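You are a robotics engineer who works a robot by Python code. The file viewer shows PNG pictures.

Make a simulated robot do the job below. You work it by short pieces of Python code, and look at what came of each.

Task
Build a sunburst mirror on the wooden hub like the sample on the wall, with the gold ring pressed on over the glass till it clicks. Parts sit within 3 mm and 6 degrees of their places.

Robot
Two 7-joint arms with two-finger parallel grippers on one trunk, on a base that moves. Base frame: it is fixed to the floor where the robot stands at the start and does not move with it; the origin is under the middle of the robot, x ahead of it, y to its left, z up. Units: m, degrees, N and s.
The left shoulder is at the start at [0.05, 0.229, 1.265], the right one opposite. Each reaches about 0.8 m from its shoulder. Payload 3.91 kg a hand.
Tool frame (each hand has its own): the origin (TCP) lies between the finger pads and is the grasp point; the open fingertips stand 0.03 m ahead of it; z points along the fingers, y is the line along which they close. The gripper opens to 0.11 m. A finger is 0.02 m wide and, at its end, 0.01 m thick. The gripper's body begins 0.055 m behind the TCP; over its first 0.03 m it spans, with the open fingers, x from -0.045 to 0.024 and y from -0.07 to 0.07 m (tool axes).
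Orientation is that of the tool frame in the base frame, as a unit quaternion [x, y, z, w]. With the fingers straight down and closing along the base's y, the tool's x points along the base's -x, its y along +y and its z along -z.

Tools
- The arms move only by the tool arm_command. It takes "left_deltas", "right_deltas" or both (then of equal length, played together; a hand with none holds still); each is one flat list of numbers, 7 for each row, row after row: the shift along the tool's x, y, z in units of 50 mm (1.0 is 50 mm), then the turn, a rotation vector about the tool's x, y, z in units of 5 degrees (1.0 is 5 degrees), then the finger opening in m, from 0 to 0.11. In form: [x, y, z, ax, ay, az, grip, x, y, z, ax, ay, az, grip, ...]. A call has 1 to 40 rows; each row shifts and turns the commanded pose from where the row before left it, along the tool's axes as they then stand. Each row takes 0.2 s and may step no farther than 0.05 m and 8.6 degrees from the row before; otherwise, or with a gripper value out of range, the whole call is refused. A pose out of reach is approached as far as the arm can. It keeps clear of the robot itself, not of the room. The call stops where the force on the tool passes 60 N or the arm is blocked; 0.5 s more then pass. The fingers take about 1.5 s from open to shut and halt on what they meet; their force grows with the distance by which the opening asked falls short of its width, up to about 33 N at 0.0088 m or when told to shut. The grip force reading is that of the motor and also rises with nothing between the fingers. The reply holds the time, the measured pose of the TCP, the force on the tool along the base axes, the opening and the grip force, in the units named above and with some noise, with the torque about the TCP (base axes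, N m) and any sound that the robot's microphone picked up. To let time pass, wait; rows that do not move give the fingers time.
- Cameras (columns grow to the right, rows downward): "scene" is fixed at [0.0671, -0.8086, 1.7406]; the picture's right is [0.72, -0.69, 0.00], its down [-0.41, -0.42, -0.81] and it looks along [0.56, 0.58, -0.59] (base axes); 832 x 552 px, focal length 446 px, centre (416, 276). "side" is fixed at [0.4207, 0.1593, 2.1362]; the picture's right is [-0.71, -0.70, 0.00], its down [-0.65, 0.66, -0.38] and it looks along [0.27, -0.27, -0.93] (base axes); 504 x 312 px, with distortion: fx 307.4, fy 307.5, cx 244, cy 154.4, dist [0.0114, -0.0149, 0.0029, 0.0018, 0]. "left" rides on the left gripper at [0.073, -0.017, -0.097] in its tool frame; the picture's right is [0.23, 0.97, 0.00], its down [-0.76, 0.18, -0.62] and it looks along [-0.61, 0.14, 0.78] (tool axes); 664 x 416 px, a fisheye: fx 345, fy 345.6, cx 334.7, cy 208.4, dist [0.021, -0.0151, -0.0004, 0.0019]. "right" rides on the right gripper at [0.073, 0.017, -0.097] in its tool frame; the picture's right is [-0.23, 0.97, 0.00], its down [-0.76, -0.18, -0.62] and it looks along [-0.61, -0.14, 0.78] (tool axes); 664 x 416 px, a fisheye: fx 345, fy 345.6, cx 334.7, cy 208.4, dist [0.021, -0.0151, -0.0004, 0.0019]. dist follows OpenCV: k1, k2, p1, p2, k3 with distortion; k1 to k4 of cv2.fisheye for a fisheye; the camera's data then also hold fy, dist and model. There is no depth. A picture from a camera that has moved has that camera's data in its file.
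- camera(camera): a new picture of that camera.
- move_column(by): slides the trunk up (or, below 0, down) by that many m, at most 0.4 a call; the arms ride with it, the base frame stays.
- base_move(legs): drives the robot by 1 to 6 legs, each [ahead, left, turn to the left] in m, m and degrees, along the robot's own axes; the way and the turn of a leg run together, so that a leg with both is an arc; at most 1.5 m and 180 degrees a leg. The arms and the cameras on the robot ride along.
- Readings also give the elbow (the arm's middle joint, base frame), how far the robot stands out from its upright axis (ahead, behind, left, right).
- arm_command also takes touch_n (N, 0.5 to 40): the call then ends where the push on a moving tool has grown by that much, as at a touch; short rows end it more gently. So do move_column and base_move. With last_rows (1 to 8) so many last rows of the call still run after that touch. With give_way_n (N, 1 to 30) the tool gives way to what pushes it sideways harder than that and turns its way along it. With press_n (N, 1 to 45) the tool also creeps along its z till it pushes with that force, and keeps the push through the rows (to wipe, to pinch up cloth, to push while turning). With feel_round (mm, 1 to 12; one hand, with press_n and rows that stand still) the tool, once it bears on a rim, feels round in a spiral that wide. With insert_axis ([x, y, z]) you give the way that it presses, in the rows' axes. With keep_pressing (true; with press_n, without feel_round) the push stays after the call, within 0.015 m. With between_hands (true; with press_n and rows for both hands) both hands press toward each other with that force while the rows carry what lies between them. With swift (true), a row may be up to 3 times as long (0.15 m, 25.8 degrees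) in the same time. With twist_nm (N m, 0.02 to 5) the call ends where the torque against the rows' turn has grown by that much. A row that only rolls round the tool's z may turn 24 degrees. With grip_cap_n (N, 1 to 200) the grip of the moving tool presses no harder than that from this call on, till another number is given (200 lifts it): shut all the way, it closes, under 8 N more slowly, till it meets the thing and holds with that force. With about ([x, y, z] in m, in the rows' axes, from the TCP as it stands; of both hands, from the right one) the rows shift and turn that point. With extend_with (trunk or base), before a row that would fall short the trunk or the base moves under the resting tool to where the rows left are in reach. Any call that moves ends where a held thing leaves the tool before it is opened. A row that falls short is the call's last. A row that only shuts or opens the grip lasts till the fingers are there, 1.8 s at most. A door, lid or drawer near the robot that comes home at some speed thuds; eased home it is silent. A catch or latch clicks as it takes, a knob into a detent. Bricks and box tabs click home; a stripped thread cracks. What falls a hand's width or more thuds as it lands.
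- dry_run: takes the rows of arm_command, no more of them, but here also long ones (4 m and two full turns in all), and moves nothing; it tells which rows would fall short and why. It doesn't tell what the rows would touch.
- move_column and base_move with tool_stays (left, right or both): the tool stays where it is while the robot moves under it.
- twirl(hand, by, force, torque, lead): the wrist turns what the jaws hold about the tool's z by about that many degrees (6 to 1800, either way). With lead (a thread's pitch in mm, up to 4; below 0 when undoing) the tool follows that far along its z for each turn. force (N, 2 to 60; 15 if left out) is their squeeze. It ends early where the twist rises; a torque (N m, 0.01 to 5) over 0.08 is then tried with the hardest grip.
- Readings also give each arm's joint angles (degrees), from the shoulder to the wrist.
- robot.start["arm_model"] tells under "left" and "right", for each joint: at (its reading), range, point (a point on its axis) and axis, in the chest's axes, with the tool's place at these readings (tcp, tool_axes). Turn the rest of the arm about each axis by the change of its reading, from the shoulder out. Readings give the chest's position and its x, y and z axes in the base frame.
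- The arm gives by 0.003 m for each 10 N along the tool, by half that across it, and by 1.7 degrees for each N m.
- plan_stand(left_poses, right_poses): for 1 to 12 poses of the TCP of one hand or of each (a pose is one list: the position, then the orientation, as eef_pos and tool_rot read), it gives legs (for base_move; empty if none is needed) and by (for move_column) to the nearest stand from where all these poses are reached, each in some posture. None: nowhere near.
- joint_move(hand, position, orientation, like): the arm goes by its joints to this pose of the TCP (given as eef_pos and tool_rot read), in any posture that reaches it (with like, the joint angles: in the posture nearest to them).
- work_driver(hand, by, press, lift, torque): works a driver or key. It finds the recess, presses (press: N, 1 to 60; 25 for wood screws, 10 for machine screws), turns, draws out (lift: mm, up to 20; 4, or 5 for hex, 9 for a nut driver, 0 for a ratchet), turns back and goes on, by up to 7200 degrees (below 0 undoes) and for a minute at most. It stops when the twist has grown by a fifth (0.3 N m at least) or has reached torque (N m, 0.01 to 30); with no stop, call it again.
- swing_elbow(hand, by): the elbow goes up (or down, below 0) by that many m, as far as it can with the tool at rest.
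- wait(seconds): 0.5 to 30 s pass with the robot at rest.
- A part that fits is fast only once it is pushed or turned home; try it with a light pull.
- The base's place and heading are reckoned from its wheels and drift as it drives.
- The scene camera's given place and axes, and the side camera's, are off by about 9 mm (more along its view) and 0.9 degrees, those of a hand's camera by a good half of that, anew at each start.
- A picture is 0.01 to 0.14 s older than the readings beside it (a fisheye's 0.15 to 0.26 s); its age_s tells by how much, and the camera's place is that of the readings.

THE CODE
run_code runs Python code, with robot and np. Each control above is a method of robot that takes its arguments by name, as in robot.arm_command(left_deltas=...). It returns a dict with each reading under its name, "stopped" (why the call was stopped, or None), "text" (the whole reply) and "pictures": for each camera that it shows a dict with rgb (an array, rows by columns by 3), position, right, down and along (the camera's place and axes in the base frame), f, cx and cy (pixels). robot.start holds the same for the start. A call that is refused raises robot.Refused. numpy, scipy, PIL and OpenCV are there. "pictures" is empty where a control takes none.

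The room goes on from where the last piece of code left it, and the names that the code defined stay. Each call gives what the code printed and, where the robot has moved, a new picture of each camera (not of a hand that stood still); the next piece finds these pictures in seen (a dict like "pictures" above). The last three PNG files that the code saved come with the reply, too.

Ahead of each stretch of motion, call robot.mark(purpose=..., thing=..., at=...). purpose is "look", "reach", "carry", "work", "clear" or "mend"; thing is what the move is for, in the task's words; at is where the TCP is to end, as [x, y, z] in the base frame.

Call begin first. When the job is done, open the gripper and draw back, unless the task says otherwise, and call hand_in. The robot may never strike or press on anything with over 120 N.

Request:
begin()

```text
The code runs in /workdir/runs/start0.
time_s: 0.0
left_eef_pos: [0.354, -0.0, 1.1692]
left_tool_rot: [0.001, 1.0, 0.0, 0.0]
left_wrist_force: [0.3, -0.8, -0.9]
left_torque: [0.02, -0.02, 0.0]
left_gripper_width: 0.1099
left_finger_force: 0.1
left_joint angles: [105.5, 17.0, -88.3, 108.1, -73.9, 91.2, -88.5]
left_elbow: [0.3431, 0.3036, 1.3449]
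right_eef_pos: [0.3205, -0.3578, 0.9999]
right_tool_rot: [-0.001, 1.0, 0.0, 0.001]
right_wrist_force: [0.3, 0.0, 0.2]
right_torque: [-0.01, 0.01, 0.03]
right_gripper_width: 0.1099
right_finger_force: 0.1
right_joint angles: [-32.0, 106.5, 8.4, 126.8, 86.7, -61.9, 43.4]
right_elbow: [0.1139, -0.5226, 1.3321]
trunk travel left (down, up): [-0.485, 0.018]
robot x, y, heading: [0.001, -0.0021, -0.1]
stands out: [0.409, 0.295, 0.351, 0.597]
chest position: [0.0004, -0.0006, 1.2656]
chest axes: [[1.0, 0.0, 0.0], [0.0, 1.0, 0.0], [0.0, 0.0, 1.0]]
at 0 s; pictures: scene, right, left, side
```

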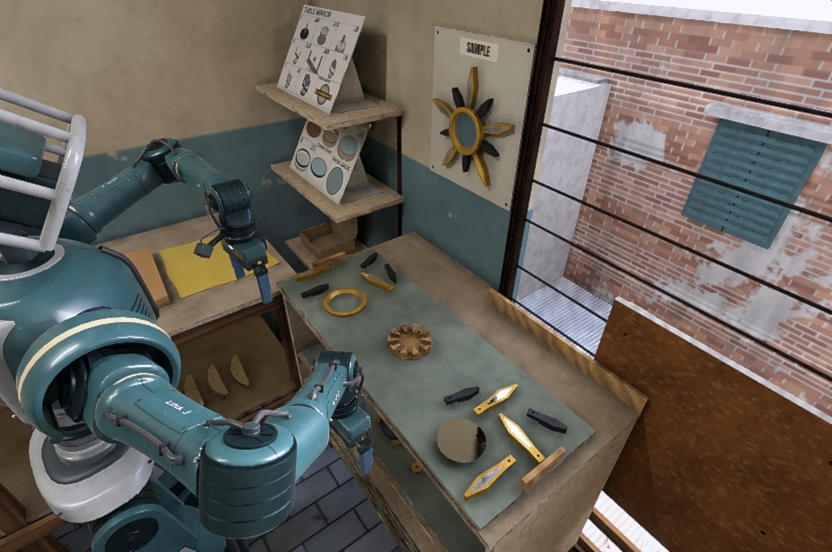

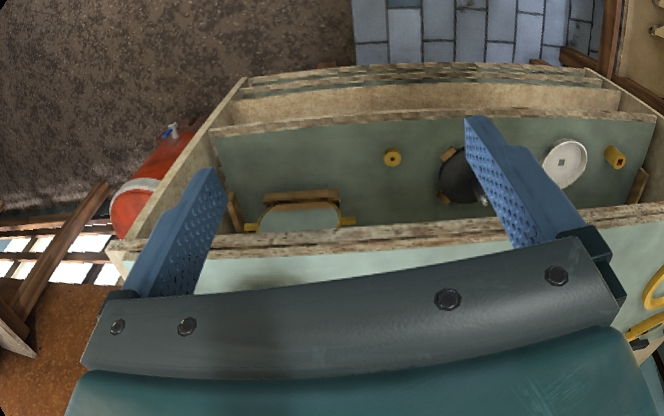

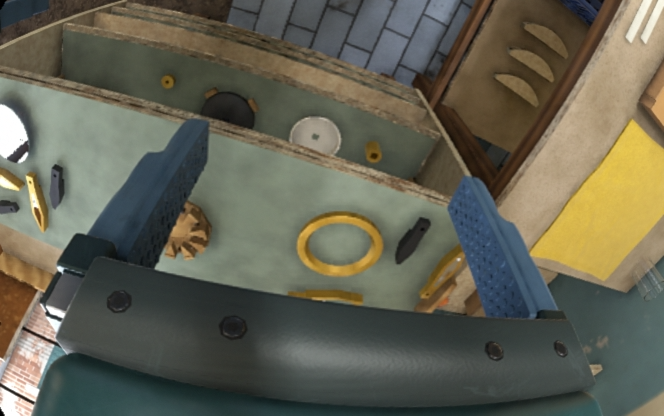

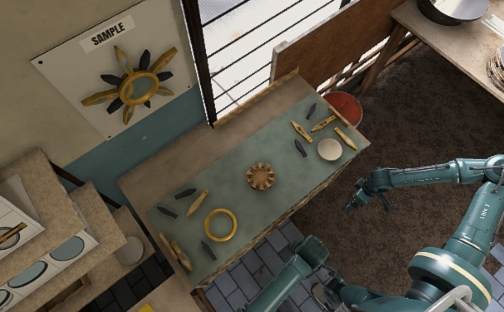

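```python
from PIL import Image
import cv2, os
S=robot.start
print(S.keys())
for k,p in S['pictures'].items():
    print(k,{a:(b if a!='rgb' else b.shape) for a,b in p.items()})
    Image.fromarray(p['rgb']).save(f's0_{k}.png')
print(S['arm_model'])
def crop(rgb,box,s,name):
    im=Image.fromarray(rgb).crop(box); im=im.resize((int(im.width*s),int(im.height*s)),Image.BICUBIC); im.save(name)
sc=S['pictures']['scene']['rgb']
crop(sc,(410,20,560,220),5,'a.png')
crop(sc,(270,230,450,380),6,'b.png')
crop(sc,(420,360,600,520),6,'c.png')
```

```text
dict_keys(['stopped', 'text', 'time_s', 'left_eef_pos', 'left_tool_rot', 'left_wrist_force', 'left_torque', 'left_gripper_width', 'left_finger_force', 'left_joint angles', 'left_elbow', 'right_eef_pos', 'right_tool_rot', 'right_wrist_force', 'right_torque', 'right_gripper_width', 'right_finger_force', 'right_joint angles', 'right_elbow', 'trunk travel left (down, up)', 'robot x, y, heading', 'stands out', 'chest position', 'chest axes', 'pictures', 'arm_model'])
scene {'position': array([ 0.0671, -0.8086,  1.7406]), 'right': array([ 0.7203, -0.6936,  0.    ]), 'down': array([-0.4081, -0.4238, -0.8086]), 'along': array([ 0.5609,  0.5824, -0.5884]), 'f': 445.8, 'cx': 416.0, 'cy': 276.0, 'age_s': 0.105, 'rgb': (552, 832, 3)}
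right {'position': array([ 0.2488, -0.3416,  1.0968]), 'right': array([2.268e-01, 9.739e-01, 5.000e-04]), 'down': array([ 0.7628, -0.1781,  0.6217]), 'along': array([ 0.6056, -0.1406, -0.7833]), 'f': 345.0, 'cx': 334.7, 'cy': 208.4, 'fy': 345.6, 'dist': array([ 0.021 , -0.0151, -0.0004,  0.0019]), 'model': 'fisheye', 'age_s': 0.241, 'rgb': (416, 664, 3)}
left {'position': array([ 0.2797, -0.0169,  1.2669]), 'right': array([-2.277e-01,  9.737e-01, -8.000e-04]), 'down': array([0.7621, 0.1787, 0.6223]), 'along': array([ 0.6062,  0.1412, -0.7828]), 'f': 345.0, 'cx': 334.7, 'cy': 208.4, 'fy': 345.6, 'dist': array([ 0.021 , -0.0151, -0.0004,  0.0019]), 'model': 'fisheye', 'age_s': 0.209, 'rgb': (416, 664, 3)}
side {'position': array([0.4207, 0.1593, 2.1362]), 'right': array([-0.7124, -0.7018,  0.    ]), 'down': array([-0.6494,  0.6592, -0.379 ]), 'along': array([ 0.266 , -0.27  , -0.9254]), 'f': 307.4, 'cx': 244.0, 'cy': 154.4, 'fy': 307.5, 'dist': array([ 0.0114, -0.0149,  0.0029,  0.0018,  0.    ]), 'model': 'radial', 'age_s': 0.117, 'rgb': (312, 504, 3)}
{'left': {'at': [105.55, 17.01, -88.3, 108.09, -73.93, 91.24, -88.47], 'range': [[-66.0, 170.0], [-23.0, 147.0], [-147.0, 147.0], [2.0, 144.0], [-164.0, 164.0], [-115.0, 115.0], [-172.0, 172.0]], 'point': [[0.05, 0.1646, 0.0], [0.05, 0.229, 0.0], [0.1357, 0.2562, 0.0238], [0.3411, 0.3006, 0.0816], [0.3578, 0.2043, 0.0893], [0.3525, 0.0004, 0.0937], [0.3525, 0.0004, 0.0387]], 'axis': [[0.0, -1.0, 0.0], [-0.2681, 0.0, 0.9634], [-0.9212, -0.2926, -0.2563], [0.2763, -0.0283, -0.9607], [0.0258, 0.9994, -0.022], [0.9997, -0.0258, 0.0001], [-0.0001, 0.0005, 1.0]], 'slides': [False, False, False, False, False, False, False], 'tcp': [0.3526, 0.0003, -0.0963], 'tool_axes': [[-1.0, -0.0009, -0.0001], [-0.0009, 1.0, -0.0005], [0.0001,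 -0.0005, -1.0]]}, 'right': {'at': [-32.05, 106.51, 8.35, 126.81, 86.71, -61.94, 43.44], 'range': [[-66.0, 170.0], [-23.0, 147.0], [-147.0, 147.0], [2.0, 144.0], [-164.0, 164.0], [-115.0, 115.0], [-172.0, 172.0]], 'point': [[0.05, -0.1646, 0.0], [0.05, -0.229, 0.0], [0.064, -0.3182, 0.0224], [0.115, -0.5254, 0.0665], [0.1898, -0.4819, 0.0204], [0.3204, -0.358, -0.0755], [0.3204, -0.358, -0.1305]], 'axis': [[0.0, -1.0, 0.0], [-0.8476, 0.0, 0.5306], [0.1508, -0.9588, 0.2409], [0.3802, 0.2812, 0.8811], [0.6402, 0.6076, -0.4701], [0.6883, -0.7254, -0.0002], [0.0001, 0.0004, -1.0]], 'slides': [False, False, False, False, False, False, False], 'tcp': [0.3204, -0.3579, -0.2655], 'tool_axes': [[-1.0, -0.0009, -0.0001], [-0.0009, 1.0, 0.0004], [0.0001, 0.0004, -1.0]]}}
at 0 s; pictures: a.png, b.png, c.png
```

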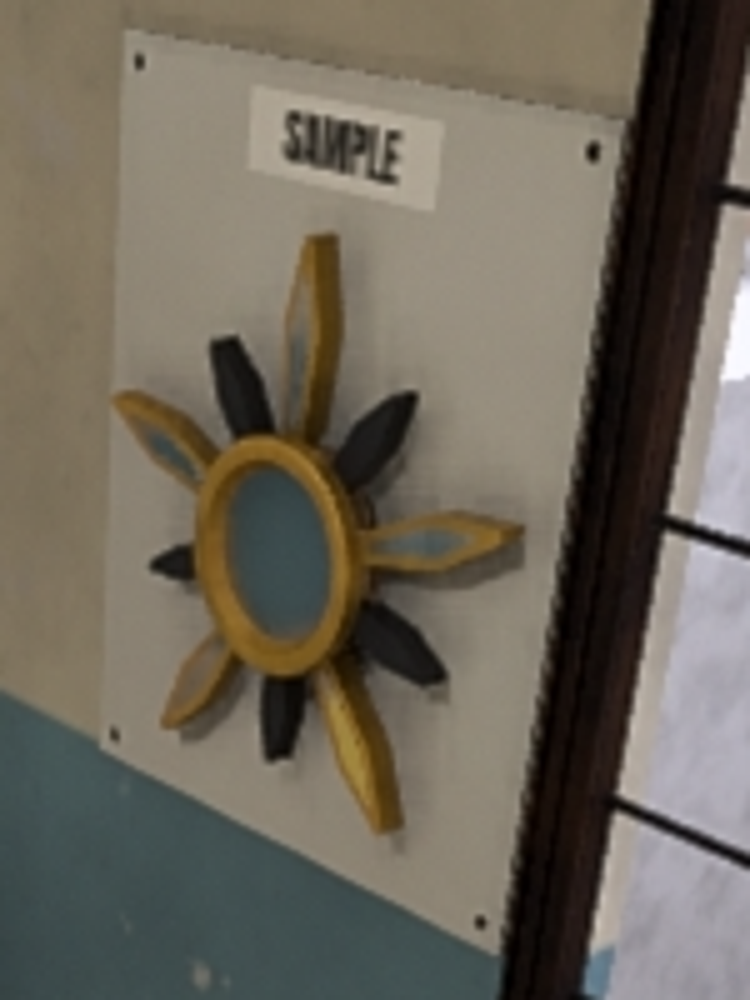

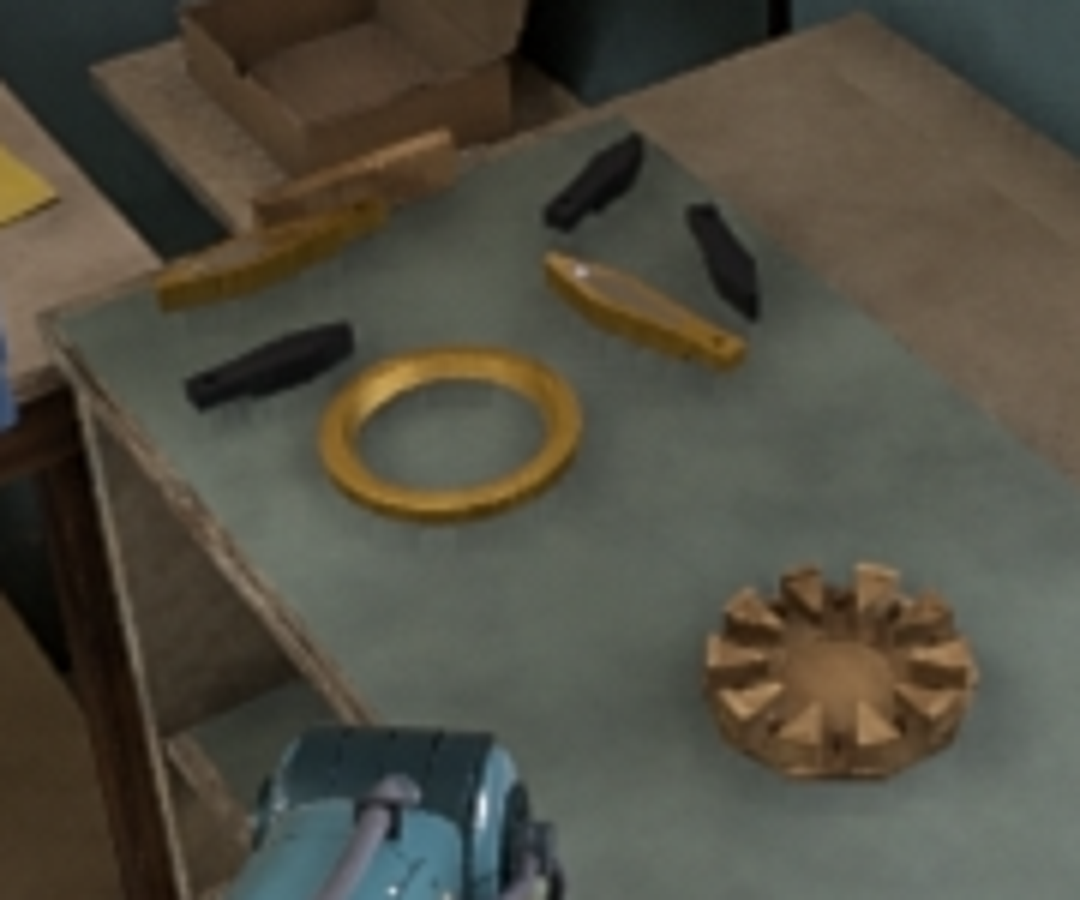

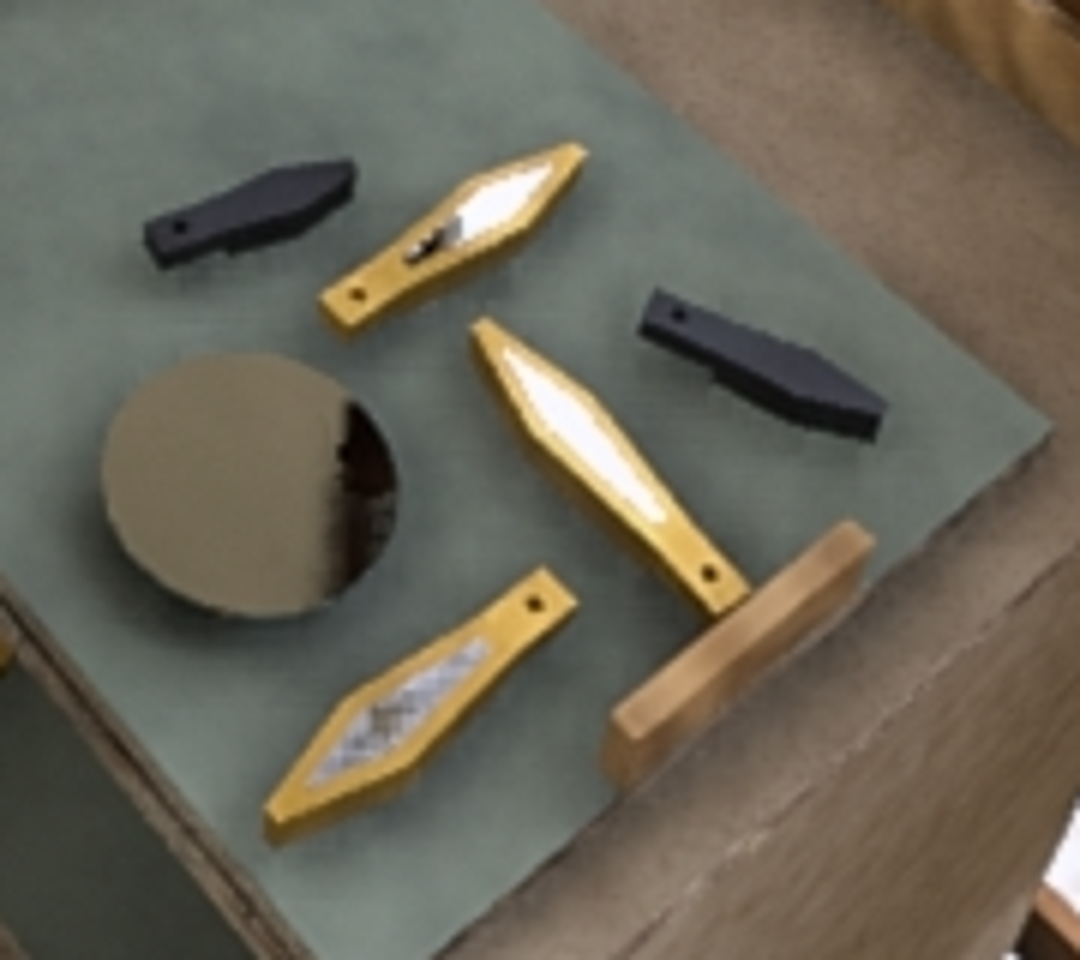

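```python
def grab(cam,n=1):
    ps=[]
    for i in range(n):
        r=robot.camera(camera=cam); ps.append(r['pictures'][cam])
    p=dict(ps[-1]); 
    p['rgbf']=np.mean([q['rgb'].astype(float) for q in ps],0); p['rgb']=np.clip(p['rgbf']+.5,0,255).astype(np.uint8)
    p['r']=r
    return p
P0={c:grab(c,6) for c in ['scene','side','left','right']}
print(P0['side']['r']['text'])
sd=P0['side']['rgb']
crop(sd,(130,140,300,300),6,'a.png')
crop(sd,(230,80,380,210),7,'b.png')
crop(sd,(50,10,210,150),6,'c.png')
```

```text
taken
at 0 s; pictures: a.png, b.png, c.png
```

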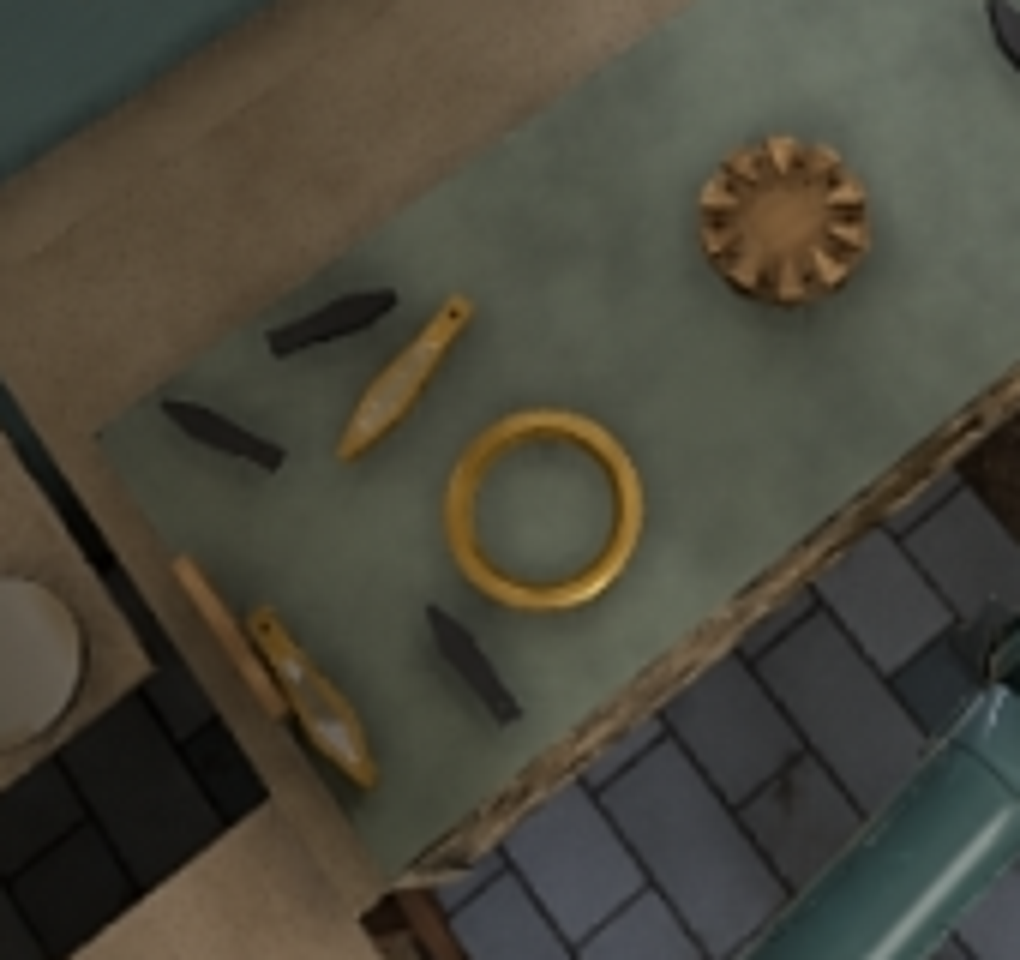

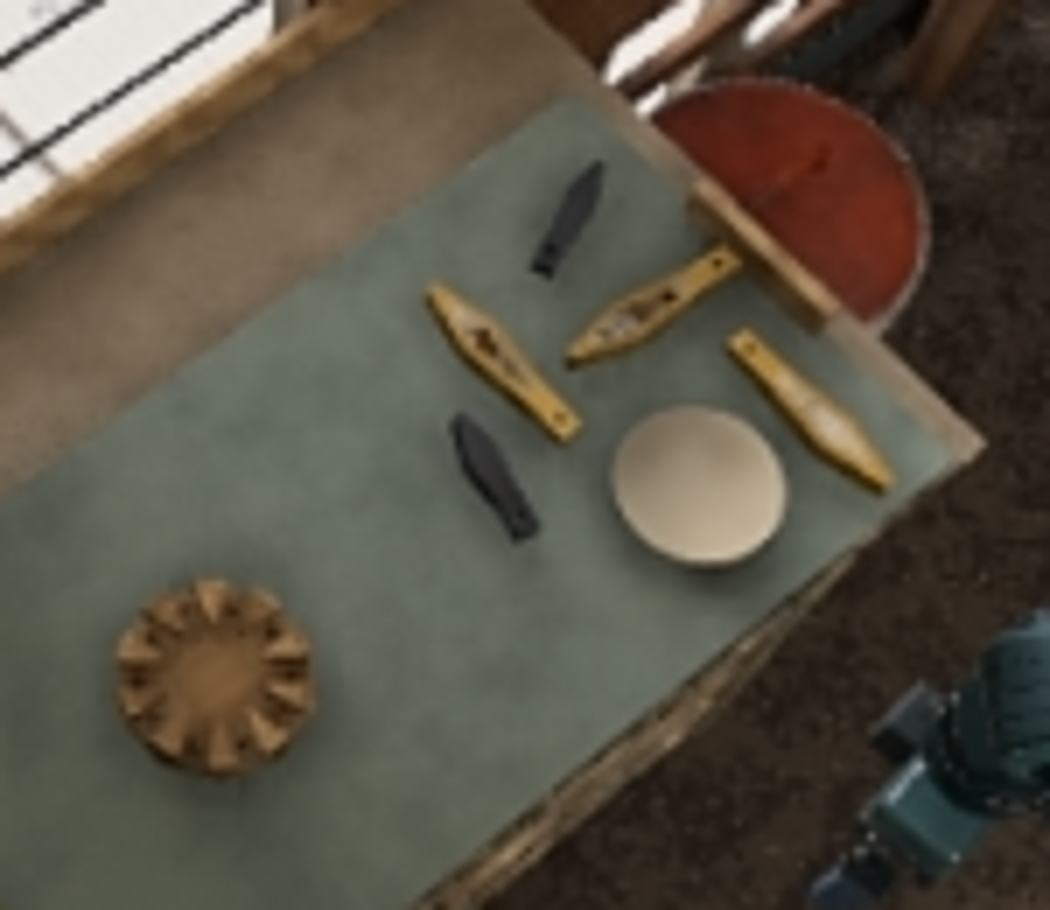

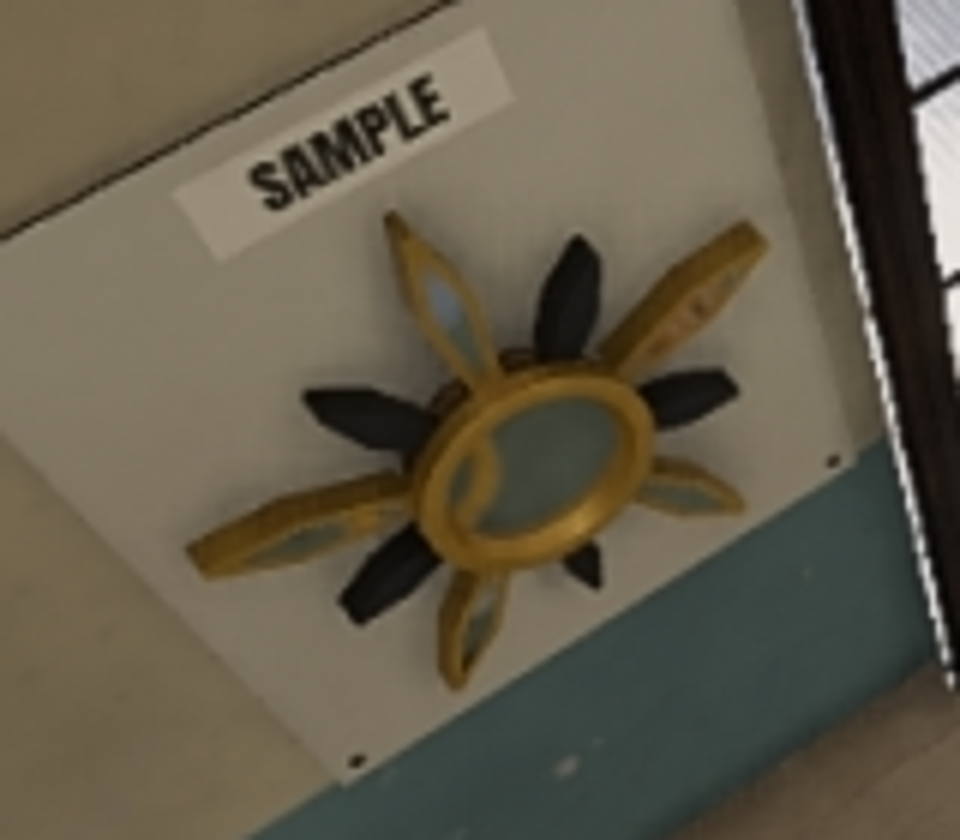

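```python
from scipy.spatial.transform import Rotation as Rot
from scipy.optimize import least_squares
np.set_printoptions(precision=4,suppress=True,linewidth=160)
def camR(p): return np.array([p['right'],p['down'],p['along']],float)
def proj(p,X):
    X=np.asarray(X,float); sh=X.shape[:-1]; X=X.reshape(-1,3)
    c=(X-p['position'])@camR(p).T
    fx=p['f']; fy=p.get('fy',fx); m=p.get('model')
    if m=='fisheye':
        r=np.hypot(c[:,0],c[:,1])+1e-12; th=np.arctan2(r,c[:,2]); k=p['dist']
        td=th*(1+k[0]*th**2+k[1]*th**4+k[2]*th**6+k[3]*th**8)
        x=c[:,0]/r*td; y=c[:,1]/r*td
    else:
        x=c[:,0]/c[:,2]; y=c[:,1]/c[:,2]
        if m=='radial':
            k1,k2,p1,p2,k3=p['dist']; r2=x*x+y*y; g=1+k1*r2+k2*r2**2+k3*r2**3
            x,y=x*g+2*p1*x*y+p2*(r2+2*x*x), y*g+p1*(r2+2*y*y)+2*p2*x*y
    return np.stack([fx*x+p['cx'],fy*y+p['cy']],-1).reshape(*sh,2)
def ray(p,uv):
    uv=np.asarray(uv,float).reshape(-1,2)
    fx=p['f']; fy=p.get('fy',fx); m=p.get('model')
    x=(uv[:,0]-p['cx'])/fx; y=(uv[:,1]-p['cy'])/fy
    if m=='fisheye':
        td=np.hypot(x,y)+1e-12; th=td.copy(); k=p['dist']
        for i in range(15): th=td/(1+k[0]*th**2+k[1]*th**4+k[2]*th**6+k[3]*th**8)
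        d=np.stack([x/td*np.sin(th),y/td*np.sin(th),np.cos(th)],-1)
    else:
        if m=='radial':
            K=np.array([[fx,0,p['cx']],[0,fy,p['cy']],[0,0,1]])
            q=cv2.undistortPoints(uv.reshape(-1,1,2),K,np.array(p['dist'])).reshape(-1,2); x,y=q.T
        d=np.stack([x,y,np.ones_like(x)],-1)
    d=d@camR(p); return d/np.linalg.norm(d,axis=1,keepdims=True)
def onz(p,uv,z):
    d=ray(p,uv); t=(z-p['position'][2])/d[:,2]; return np.squeeze(p['position']+d*t[:,None])
def tri(obs):
    A=np.zeros((3,3)); b=np.zeros(3)
    for p,uv in obs:
        d=ray(p,uv)[0]; M=np.eye(3)-np.outer(d,d); A+=M; b+=M@p['position']
    X=np.linalg.solve(A,b)
    return X,[np.round(proj(p,X)-uv,1) for p,uv in obs]
sc=P0['scene']; sdp=P0['side']
def cb(u,v): return (270+u/6-.5,230+v/6-.5)
def cc(u,v): return (420+u/6-.5,360+v/6-.5)
def sa(u,v): return (130+u/6-.5,140+v/6-.5)
def sb(u,v): return (230+u/7-.5,80+v/7-.5)
pairs={'matFL':(cb(620,118),sa(97,435)),'matNL':(cb(52,325),sa(388,872)),'matFR':(cc(1052,428),sb(570,92)),
'hub':(cb(840,655),sa(785,215)),'ring':(cb(451,428),sa(545,508)),'glass':(cc(250,483),sb(699,485)),
'g1hole':(cb(718,343),sa(454,314)),'g3hole':(cc(357,294),sb(561,419)),'g4hole':(cc(709,573),sb(718,263)),'g5hole':(cc(534,604),sb(749,348))}
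for k,(a,b) in pairs.items(): print(k,tri([(sc,a),(sdp,b)]))
crop(sc['rgb'],(260,0,400,220),5,'a.png')
crop(P0['left']['rgb'],(0,0,664,416),2,'b.png')
crop(P0['left']['rgb'],(150,180,480,330),4,'c.png')
```

```text
matFL (array([0.8848, 0.2575, 0.8881]), [array([ 0.7, -0.3]), array([0.2, 0.6])])
matNL (array([0.5384, 0.3008, 0.8932]), [array([ 1.8, -0.5]), array([0.5, 1.5])])
matFR (array([ 0.7725, -0.6557,  0.8825]), [array([ 2.3, -1.1]), array([0.2, 1.2])])
hub (array([ 0.6551, -0.1777,  0.9085]), [array([ 1.2, -0.5]), array([0.3, 0.8])])
ring (array([0.6306, 0.0788, 0.9008]), [array([ 0.9, -0.3]), array([0.2, 0.6])])
glass (array([ 0.5251, -0.4754,  0.909 ]), [array([ 1.6, -0.8]), array([0.3, 0.8])])
g1hole (array([0.7676, 0.033 , 0.9071]), [array([ 1.2, -0.5]), array([0.3, 0.9])])
g3hole (array([ 0.6147, -0.45  ,  0.9088]), [array([ 1.6, -0.8]), array([0.3, 0.9])])
g4hole (array([ 0.6138, -0.6069,  0.9076]), [array([ 2.1, -1. ]), array([0.3, 1. ])])
g5hole (array([ 0.5613, -0.5723,  0.9076]), [array([ 2.1, -1. ]), array([0.3, 1. ])])
at 0 s; pictures: a.png, b.png, c.png
```

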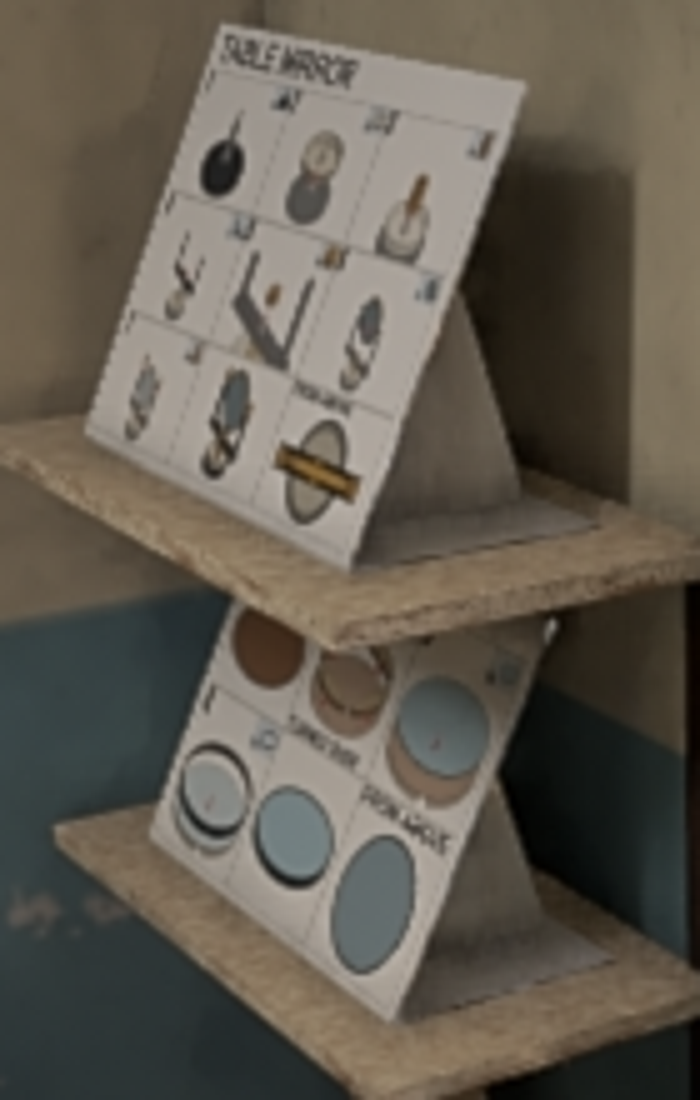

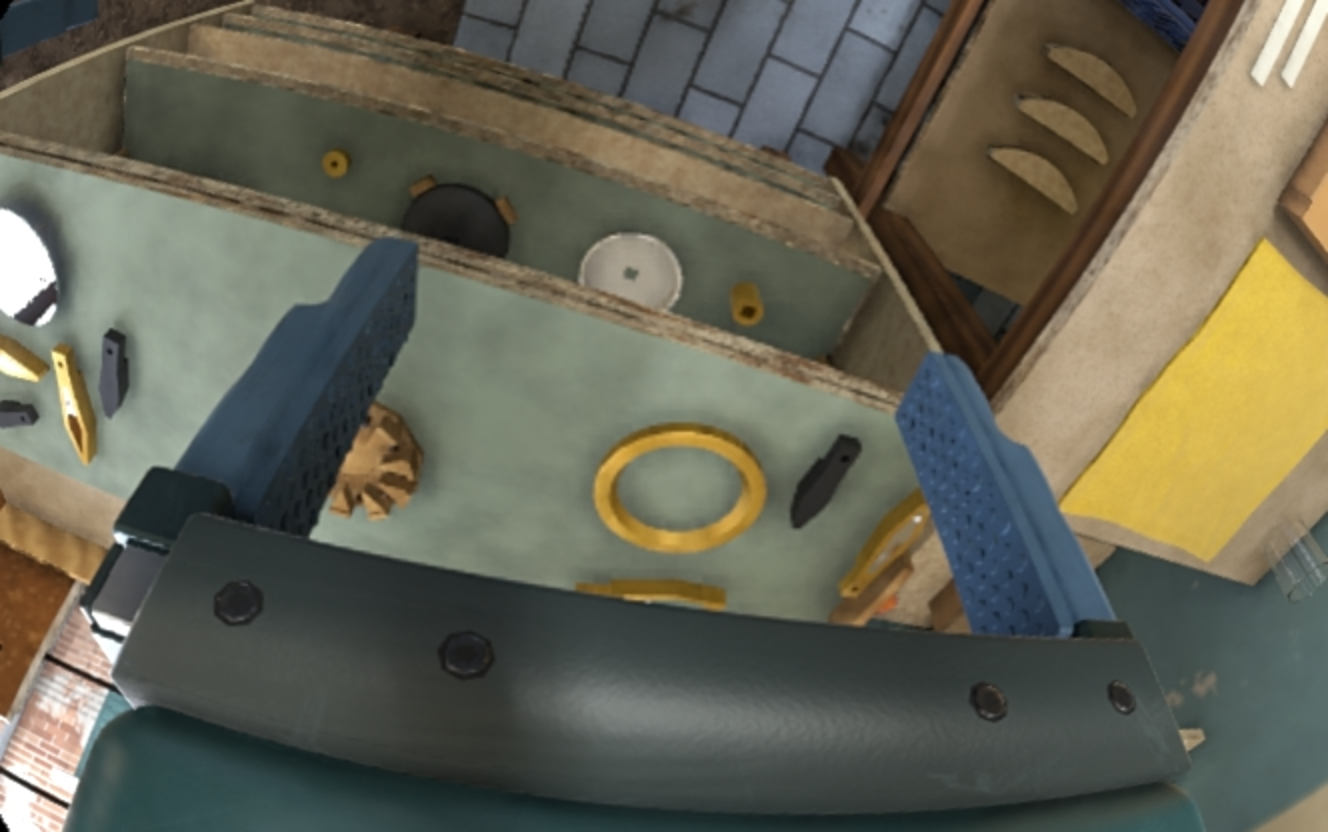

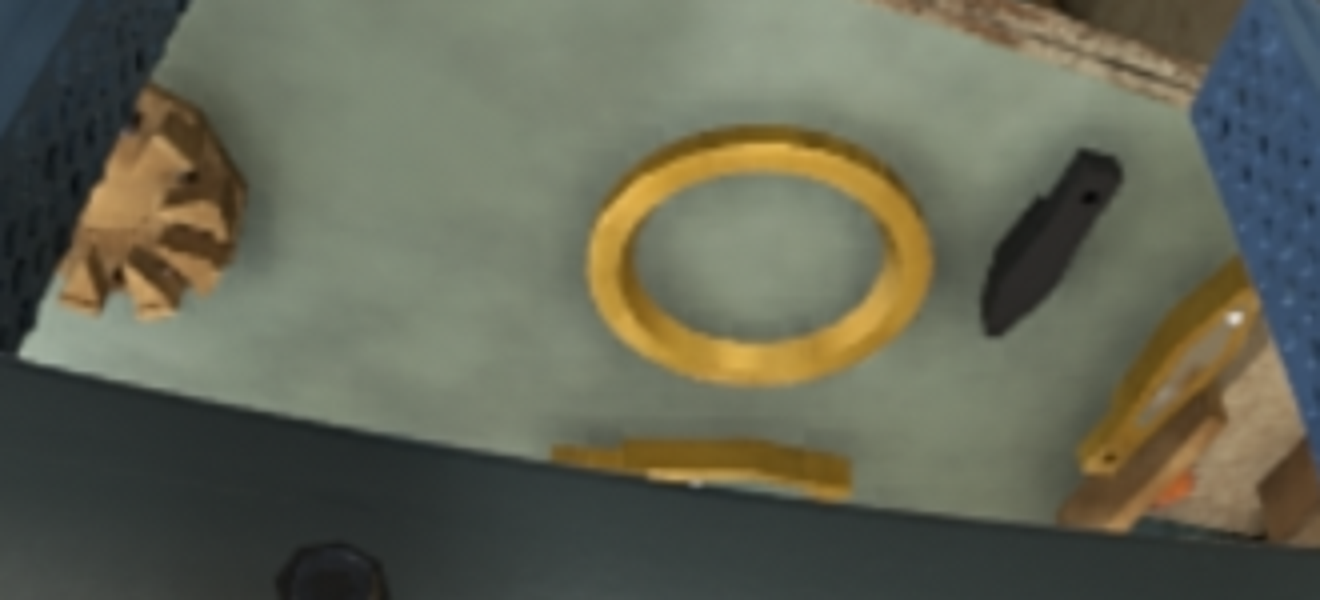

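```python
from PIL import ImageDraw
def ortho(p,z,cx,cy,wx,wy,res,grid=0.05,name=None,gain=1,marks=None):
    # image: up = +x, left = +y
    nx=int(wx/res); ny=int(wy/res)
    xs=cx+wx/2-(np.arange(nx)+.5)*res; ys=cy+wy/2-(np.arange(ny)+.5)*res
    X,Y=np.meshgrid(xs,ys,indexing='ij')
    uv=proj(p,np.stack([X,Y,np.full_like(X,z)],-1)).astype(np.float32)
    im=cv2.remap(p['rgb'],uv[...,0],uv[...,1],cv2.INTER_CUBIC)
    if gain!=1: im=(255*(im/255.)**(1/gain)).astype(np.uint8)
    I=Image.fromarray(im); d=ImageDraw.Draw(I,'RGBA')
    topx=lambda x,y:((cy+wy/2-y)/res-.5,(cx+wx/2-x)/res-.5)
    if grid:
        for x in np.arange(np.ceil((cx-wx/2)/grid)*grid,cx+wx/2,grid):
            v=topx(x,0)[1]; d.line([(0,v),(ny,v)],fill=(255,255,255,60)); d.text((2,v),f'{x:.3f}',fill=(255,255,0))
        for y in np.arange(np.ceil((cy-wy/2)/grid)*grid,cy+wy/2,grid):
            u=topx(0,y)[0]; d.line([(u,0),(u,nx)],fill=(255,255,255,60)); d.text((u+2,2),f'{y:.3f}',fill=(255,255,0))
    if marks is not None:
        for m in marks:
            m=np.atleast_2d(m)
            if len(m)==1:
                u,v=topx(*m[0,:2]); d.line([(u-5,v),(u+5,v)],fill=(255,0,0)); d.line([(u,v-5),(u,v+5)],fill=(255,0,0))
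            else: d.line([topx(*q[:2]) for q in m],fill=(255,0,0))
    if name: I.save(name)
    return I
ortho(sc,0.907,0.7,-0.17,0.7,1.2,0.0008,name='a.png',gain=1.3)
ortho(sdp,0.907,0.7,-0.17,0.7,1.2,0.0008,name='b.png',gain=1.3)
ortho(sdp,0.9,0.4,0.0,1.6,2.0,0.0016,grid=0.1,name='c.png',gain=1.3)
```

```text
at 0 s; pictures: a.png, b.png, c.png
```

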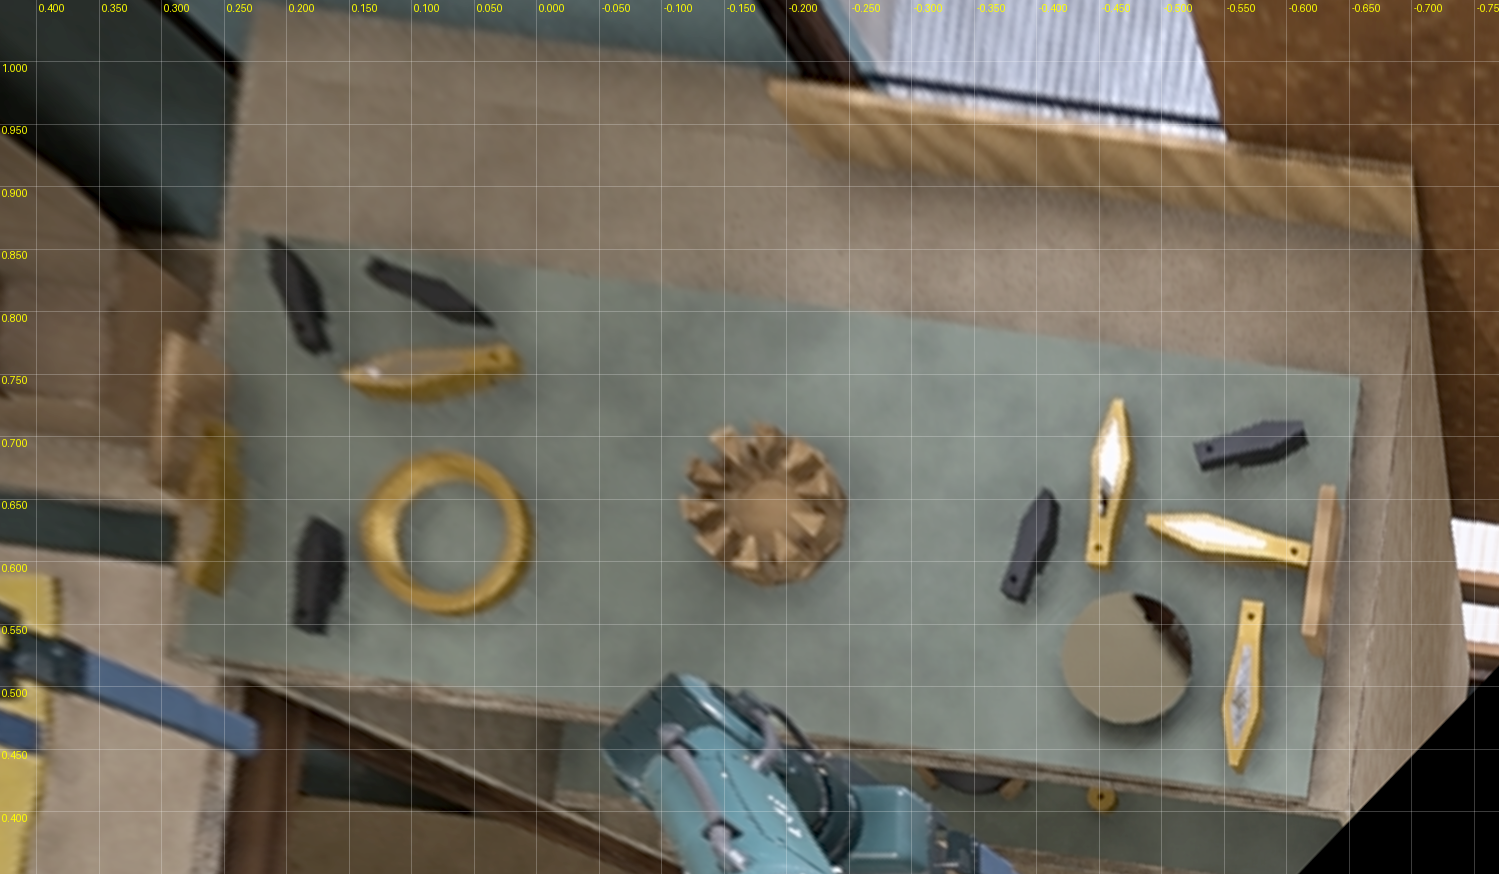

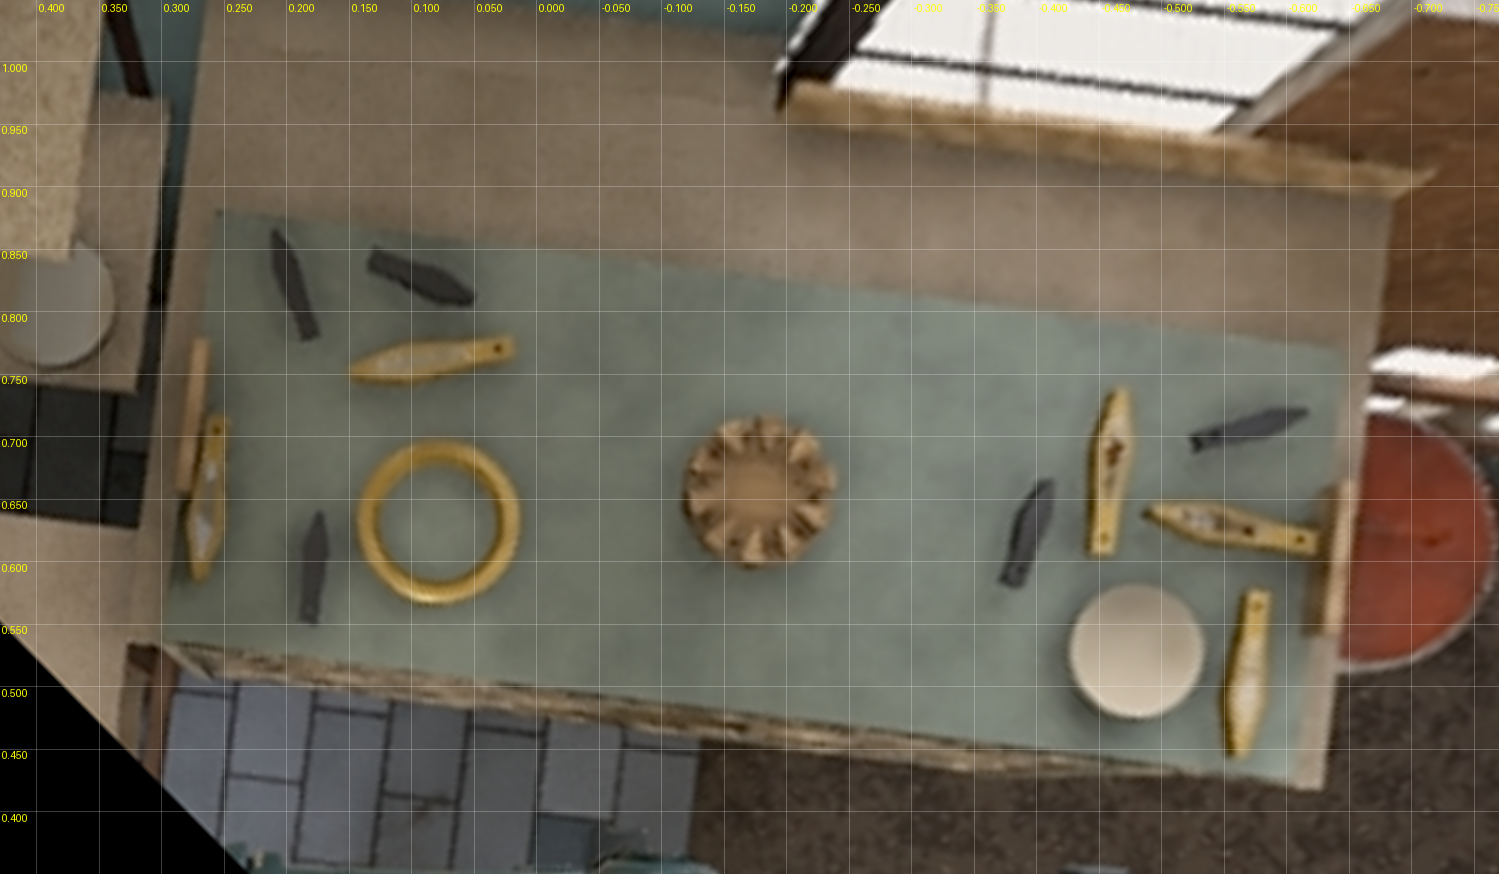

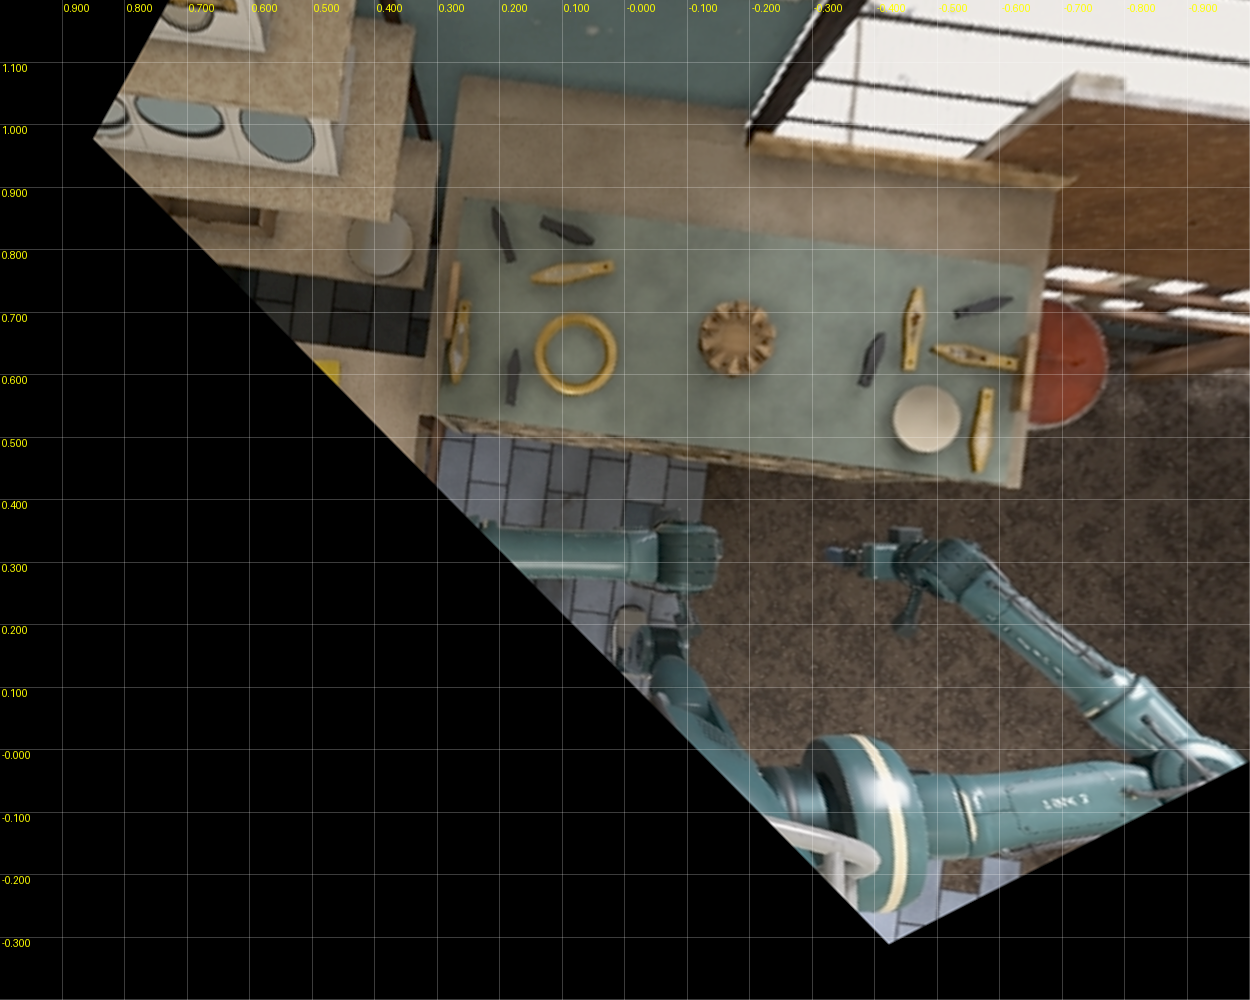

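```python
for i in range(4):
    r=robot.camera(camera='left'); p=r['pictures']['left']; print(r.keys(),p['position'],p['along'],p['right'])
def quat(yaw,tilt=None):
    # tool x axis points along heading yaw (deg); z down
    a=np.radians(yaw); x=np.array([np.cos(a),np.sin(a),0]); z=np.array([0,0,-1.]); y=np.cross(z,x)
    return Rot.from_matrix(np.stack([x,y,z],1)).as_quat()
def pose(x,y,z,yaw): return [x,y,z,*quat(yaw)]
L=[pose(0.835,0.198,0.92,197),pose(0.825,0.08,0.92,70),pose(0.76,0.1,0.92,100),pose(0.635,0.267,0.92,175),pose(0.61,0.178,0.92,175),pose(0.76,-0.15,0.92,180)]
R=[pose(0.71,-0.58,0.92,105),pose(0.5,-0.567,0.92,175),pose(0.525,-0.475,0.92,180),pose(0.76,-0.2,0.92,180),pose(0.55,-0.2,0.92,180)]
r=robot.plan_stand(left_poses=L,right_poses=R); print(r)
crop(sc['rgb'],(0,280,420,552),3,'a.png')
crop(sdp['rgb'],(230,150,504,312),5,'b.png')
```

```text
dict_keys(['stopped', 'text', 'taken', 'pictures']) [ 0.2797 -0.0169  1.2669] [ 0.6062  0.1412 -0.7828] [-0.2277  0.9737 -0.0008]
dict_keys(['stopped', 'text', 'taken', 'pictures']) [ 0.2797 -0.0169  1.2669] [ 0.6062  0.1412 -0.7828] [-0.2277  0.9737 -0.0008]
dict_keys(['stopped', 'text', 'taken', 'pictures']) [ 0.2797 -0.0169  1.2669] [ 0.6062  0.1412 -0.7828] [-0.2277  0.9737 -0.0008]
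dict_keys(['stopped', 'text', 'taken', 'pictures']) [ 0.2797 -0.0169  1.2669] [ 0.6062  0.1412 -0.7828] [-0.2277  0.9737 -0.0008]
{'stopped': None, 'text': 'legs: None\nby: None', 'legs': None, 'by': None, 'pictures': {}}
at 0 s; pictures: scene, side, a.png, b.png
```

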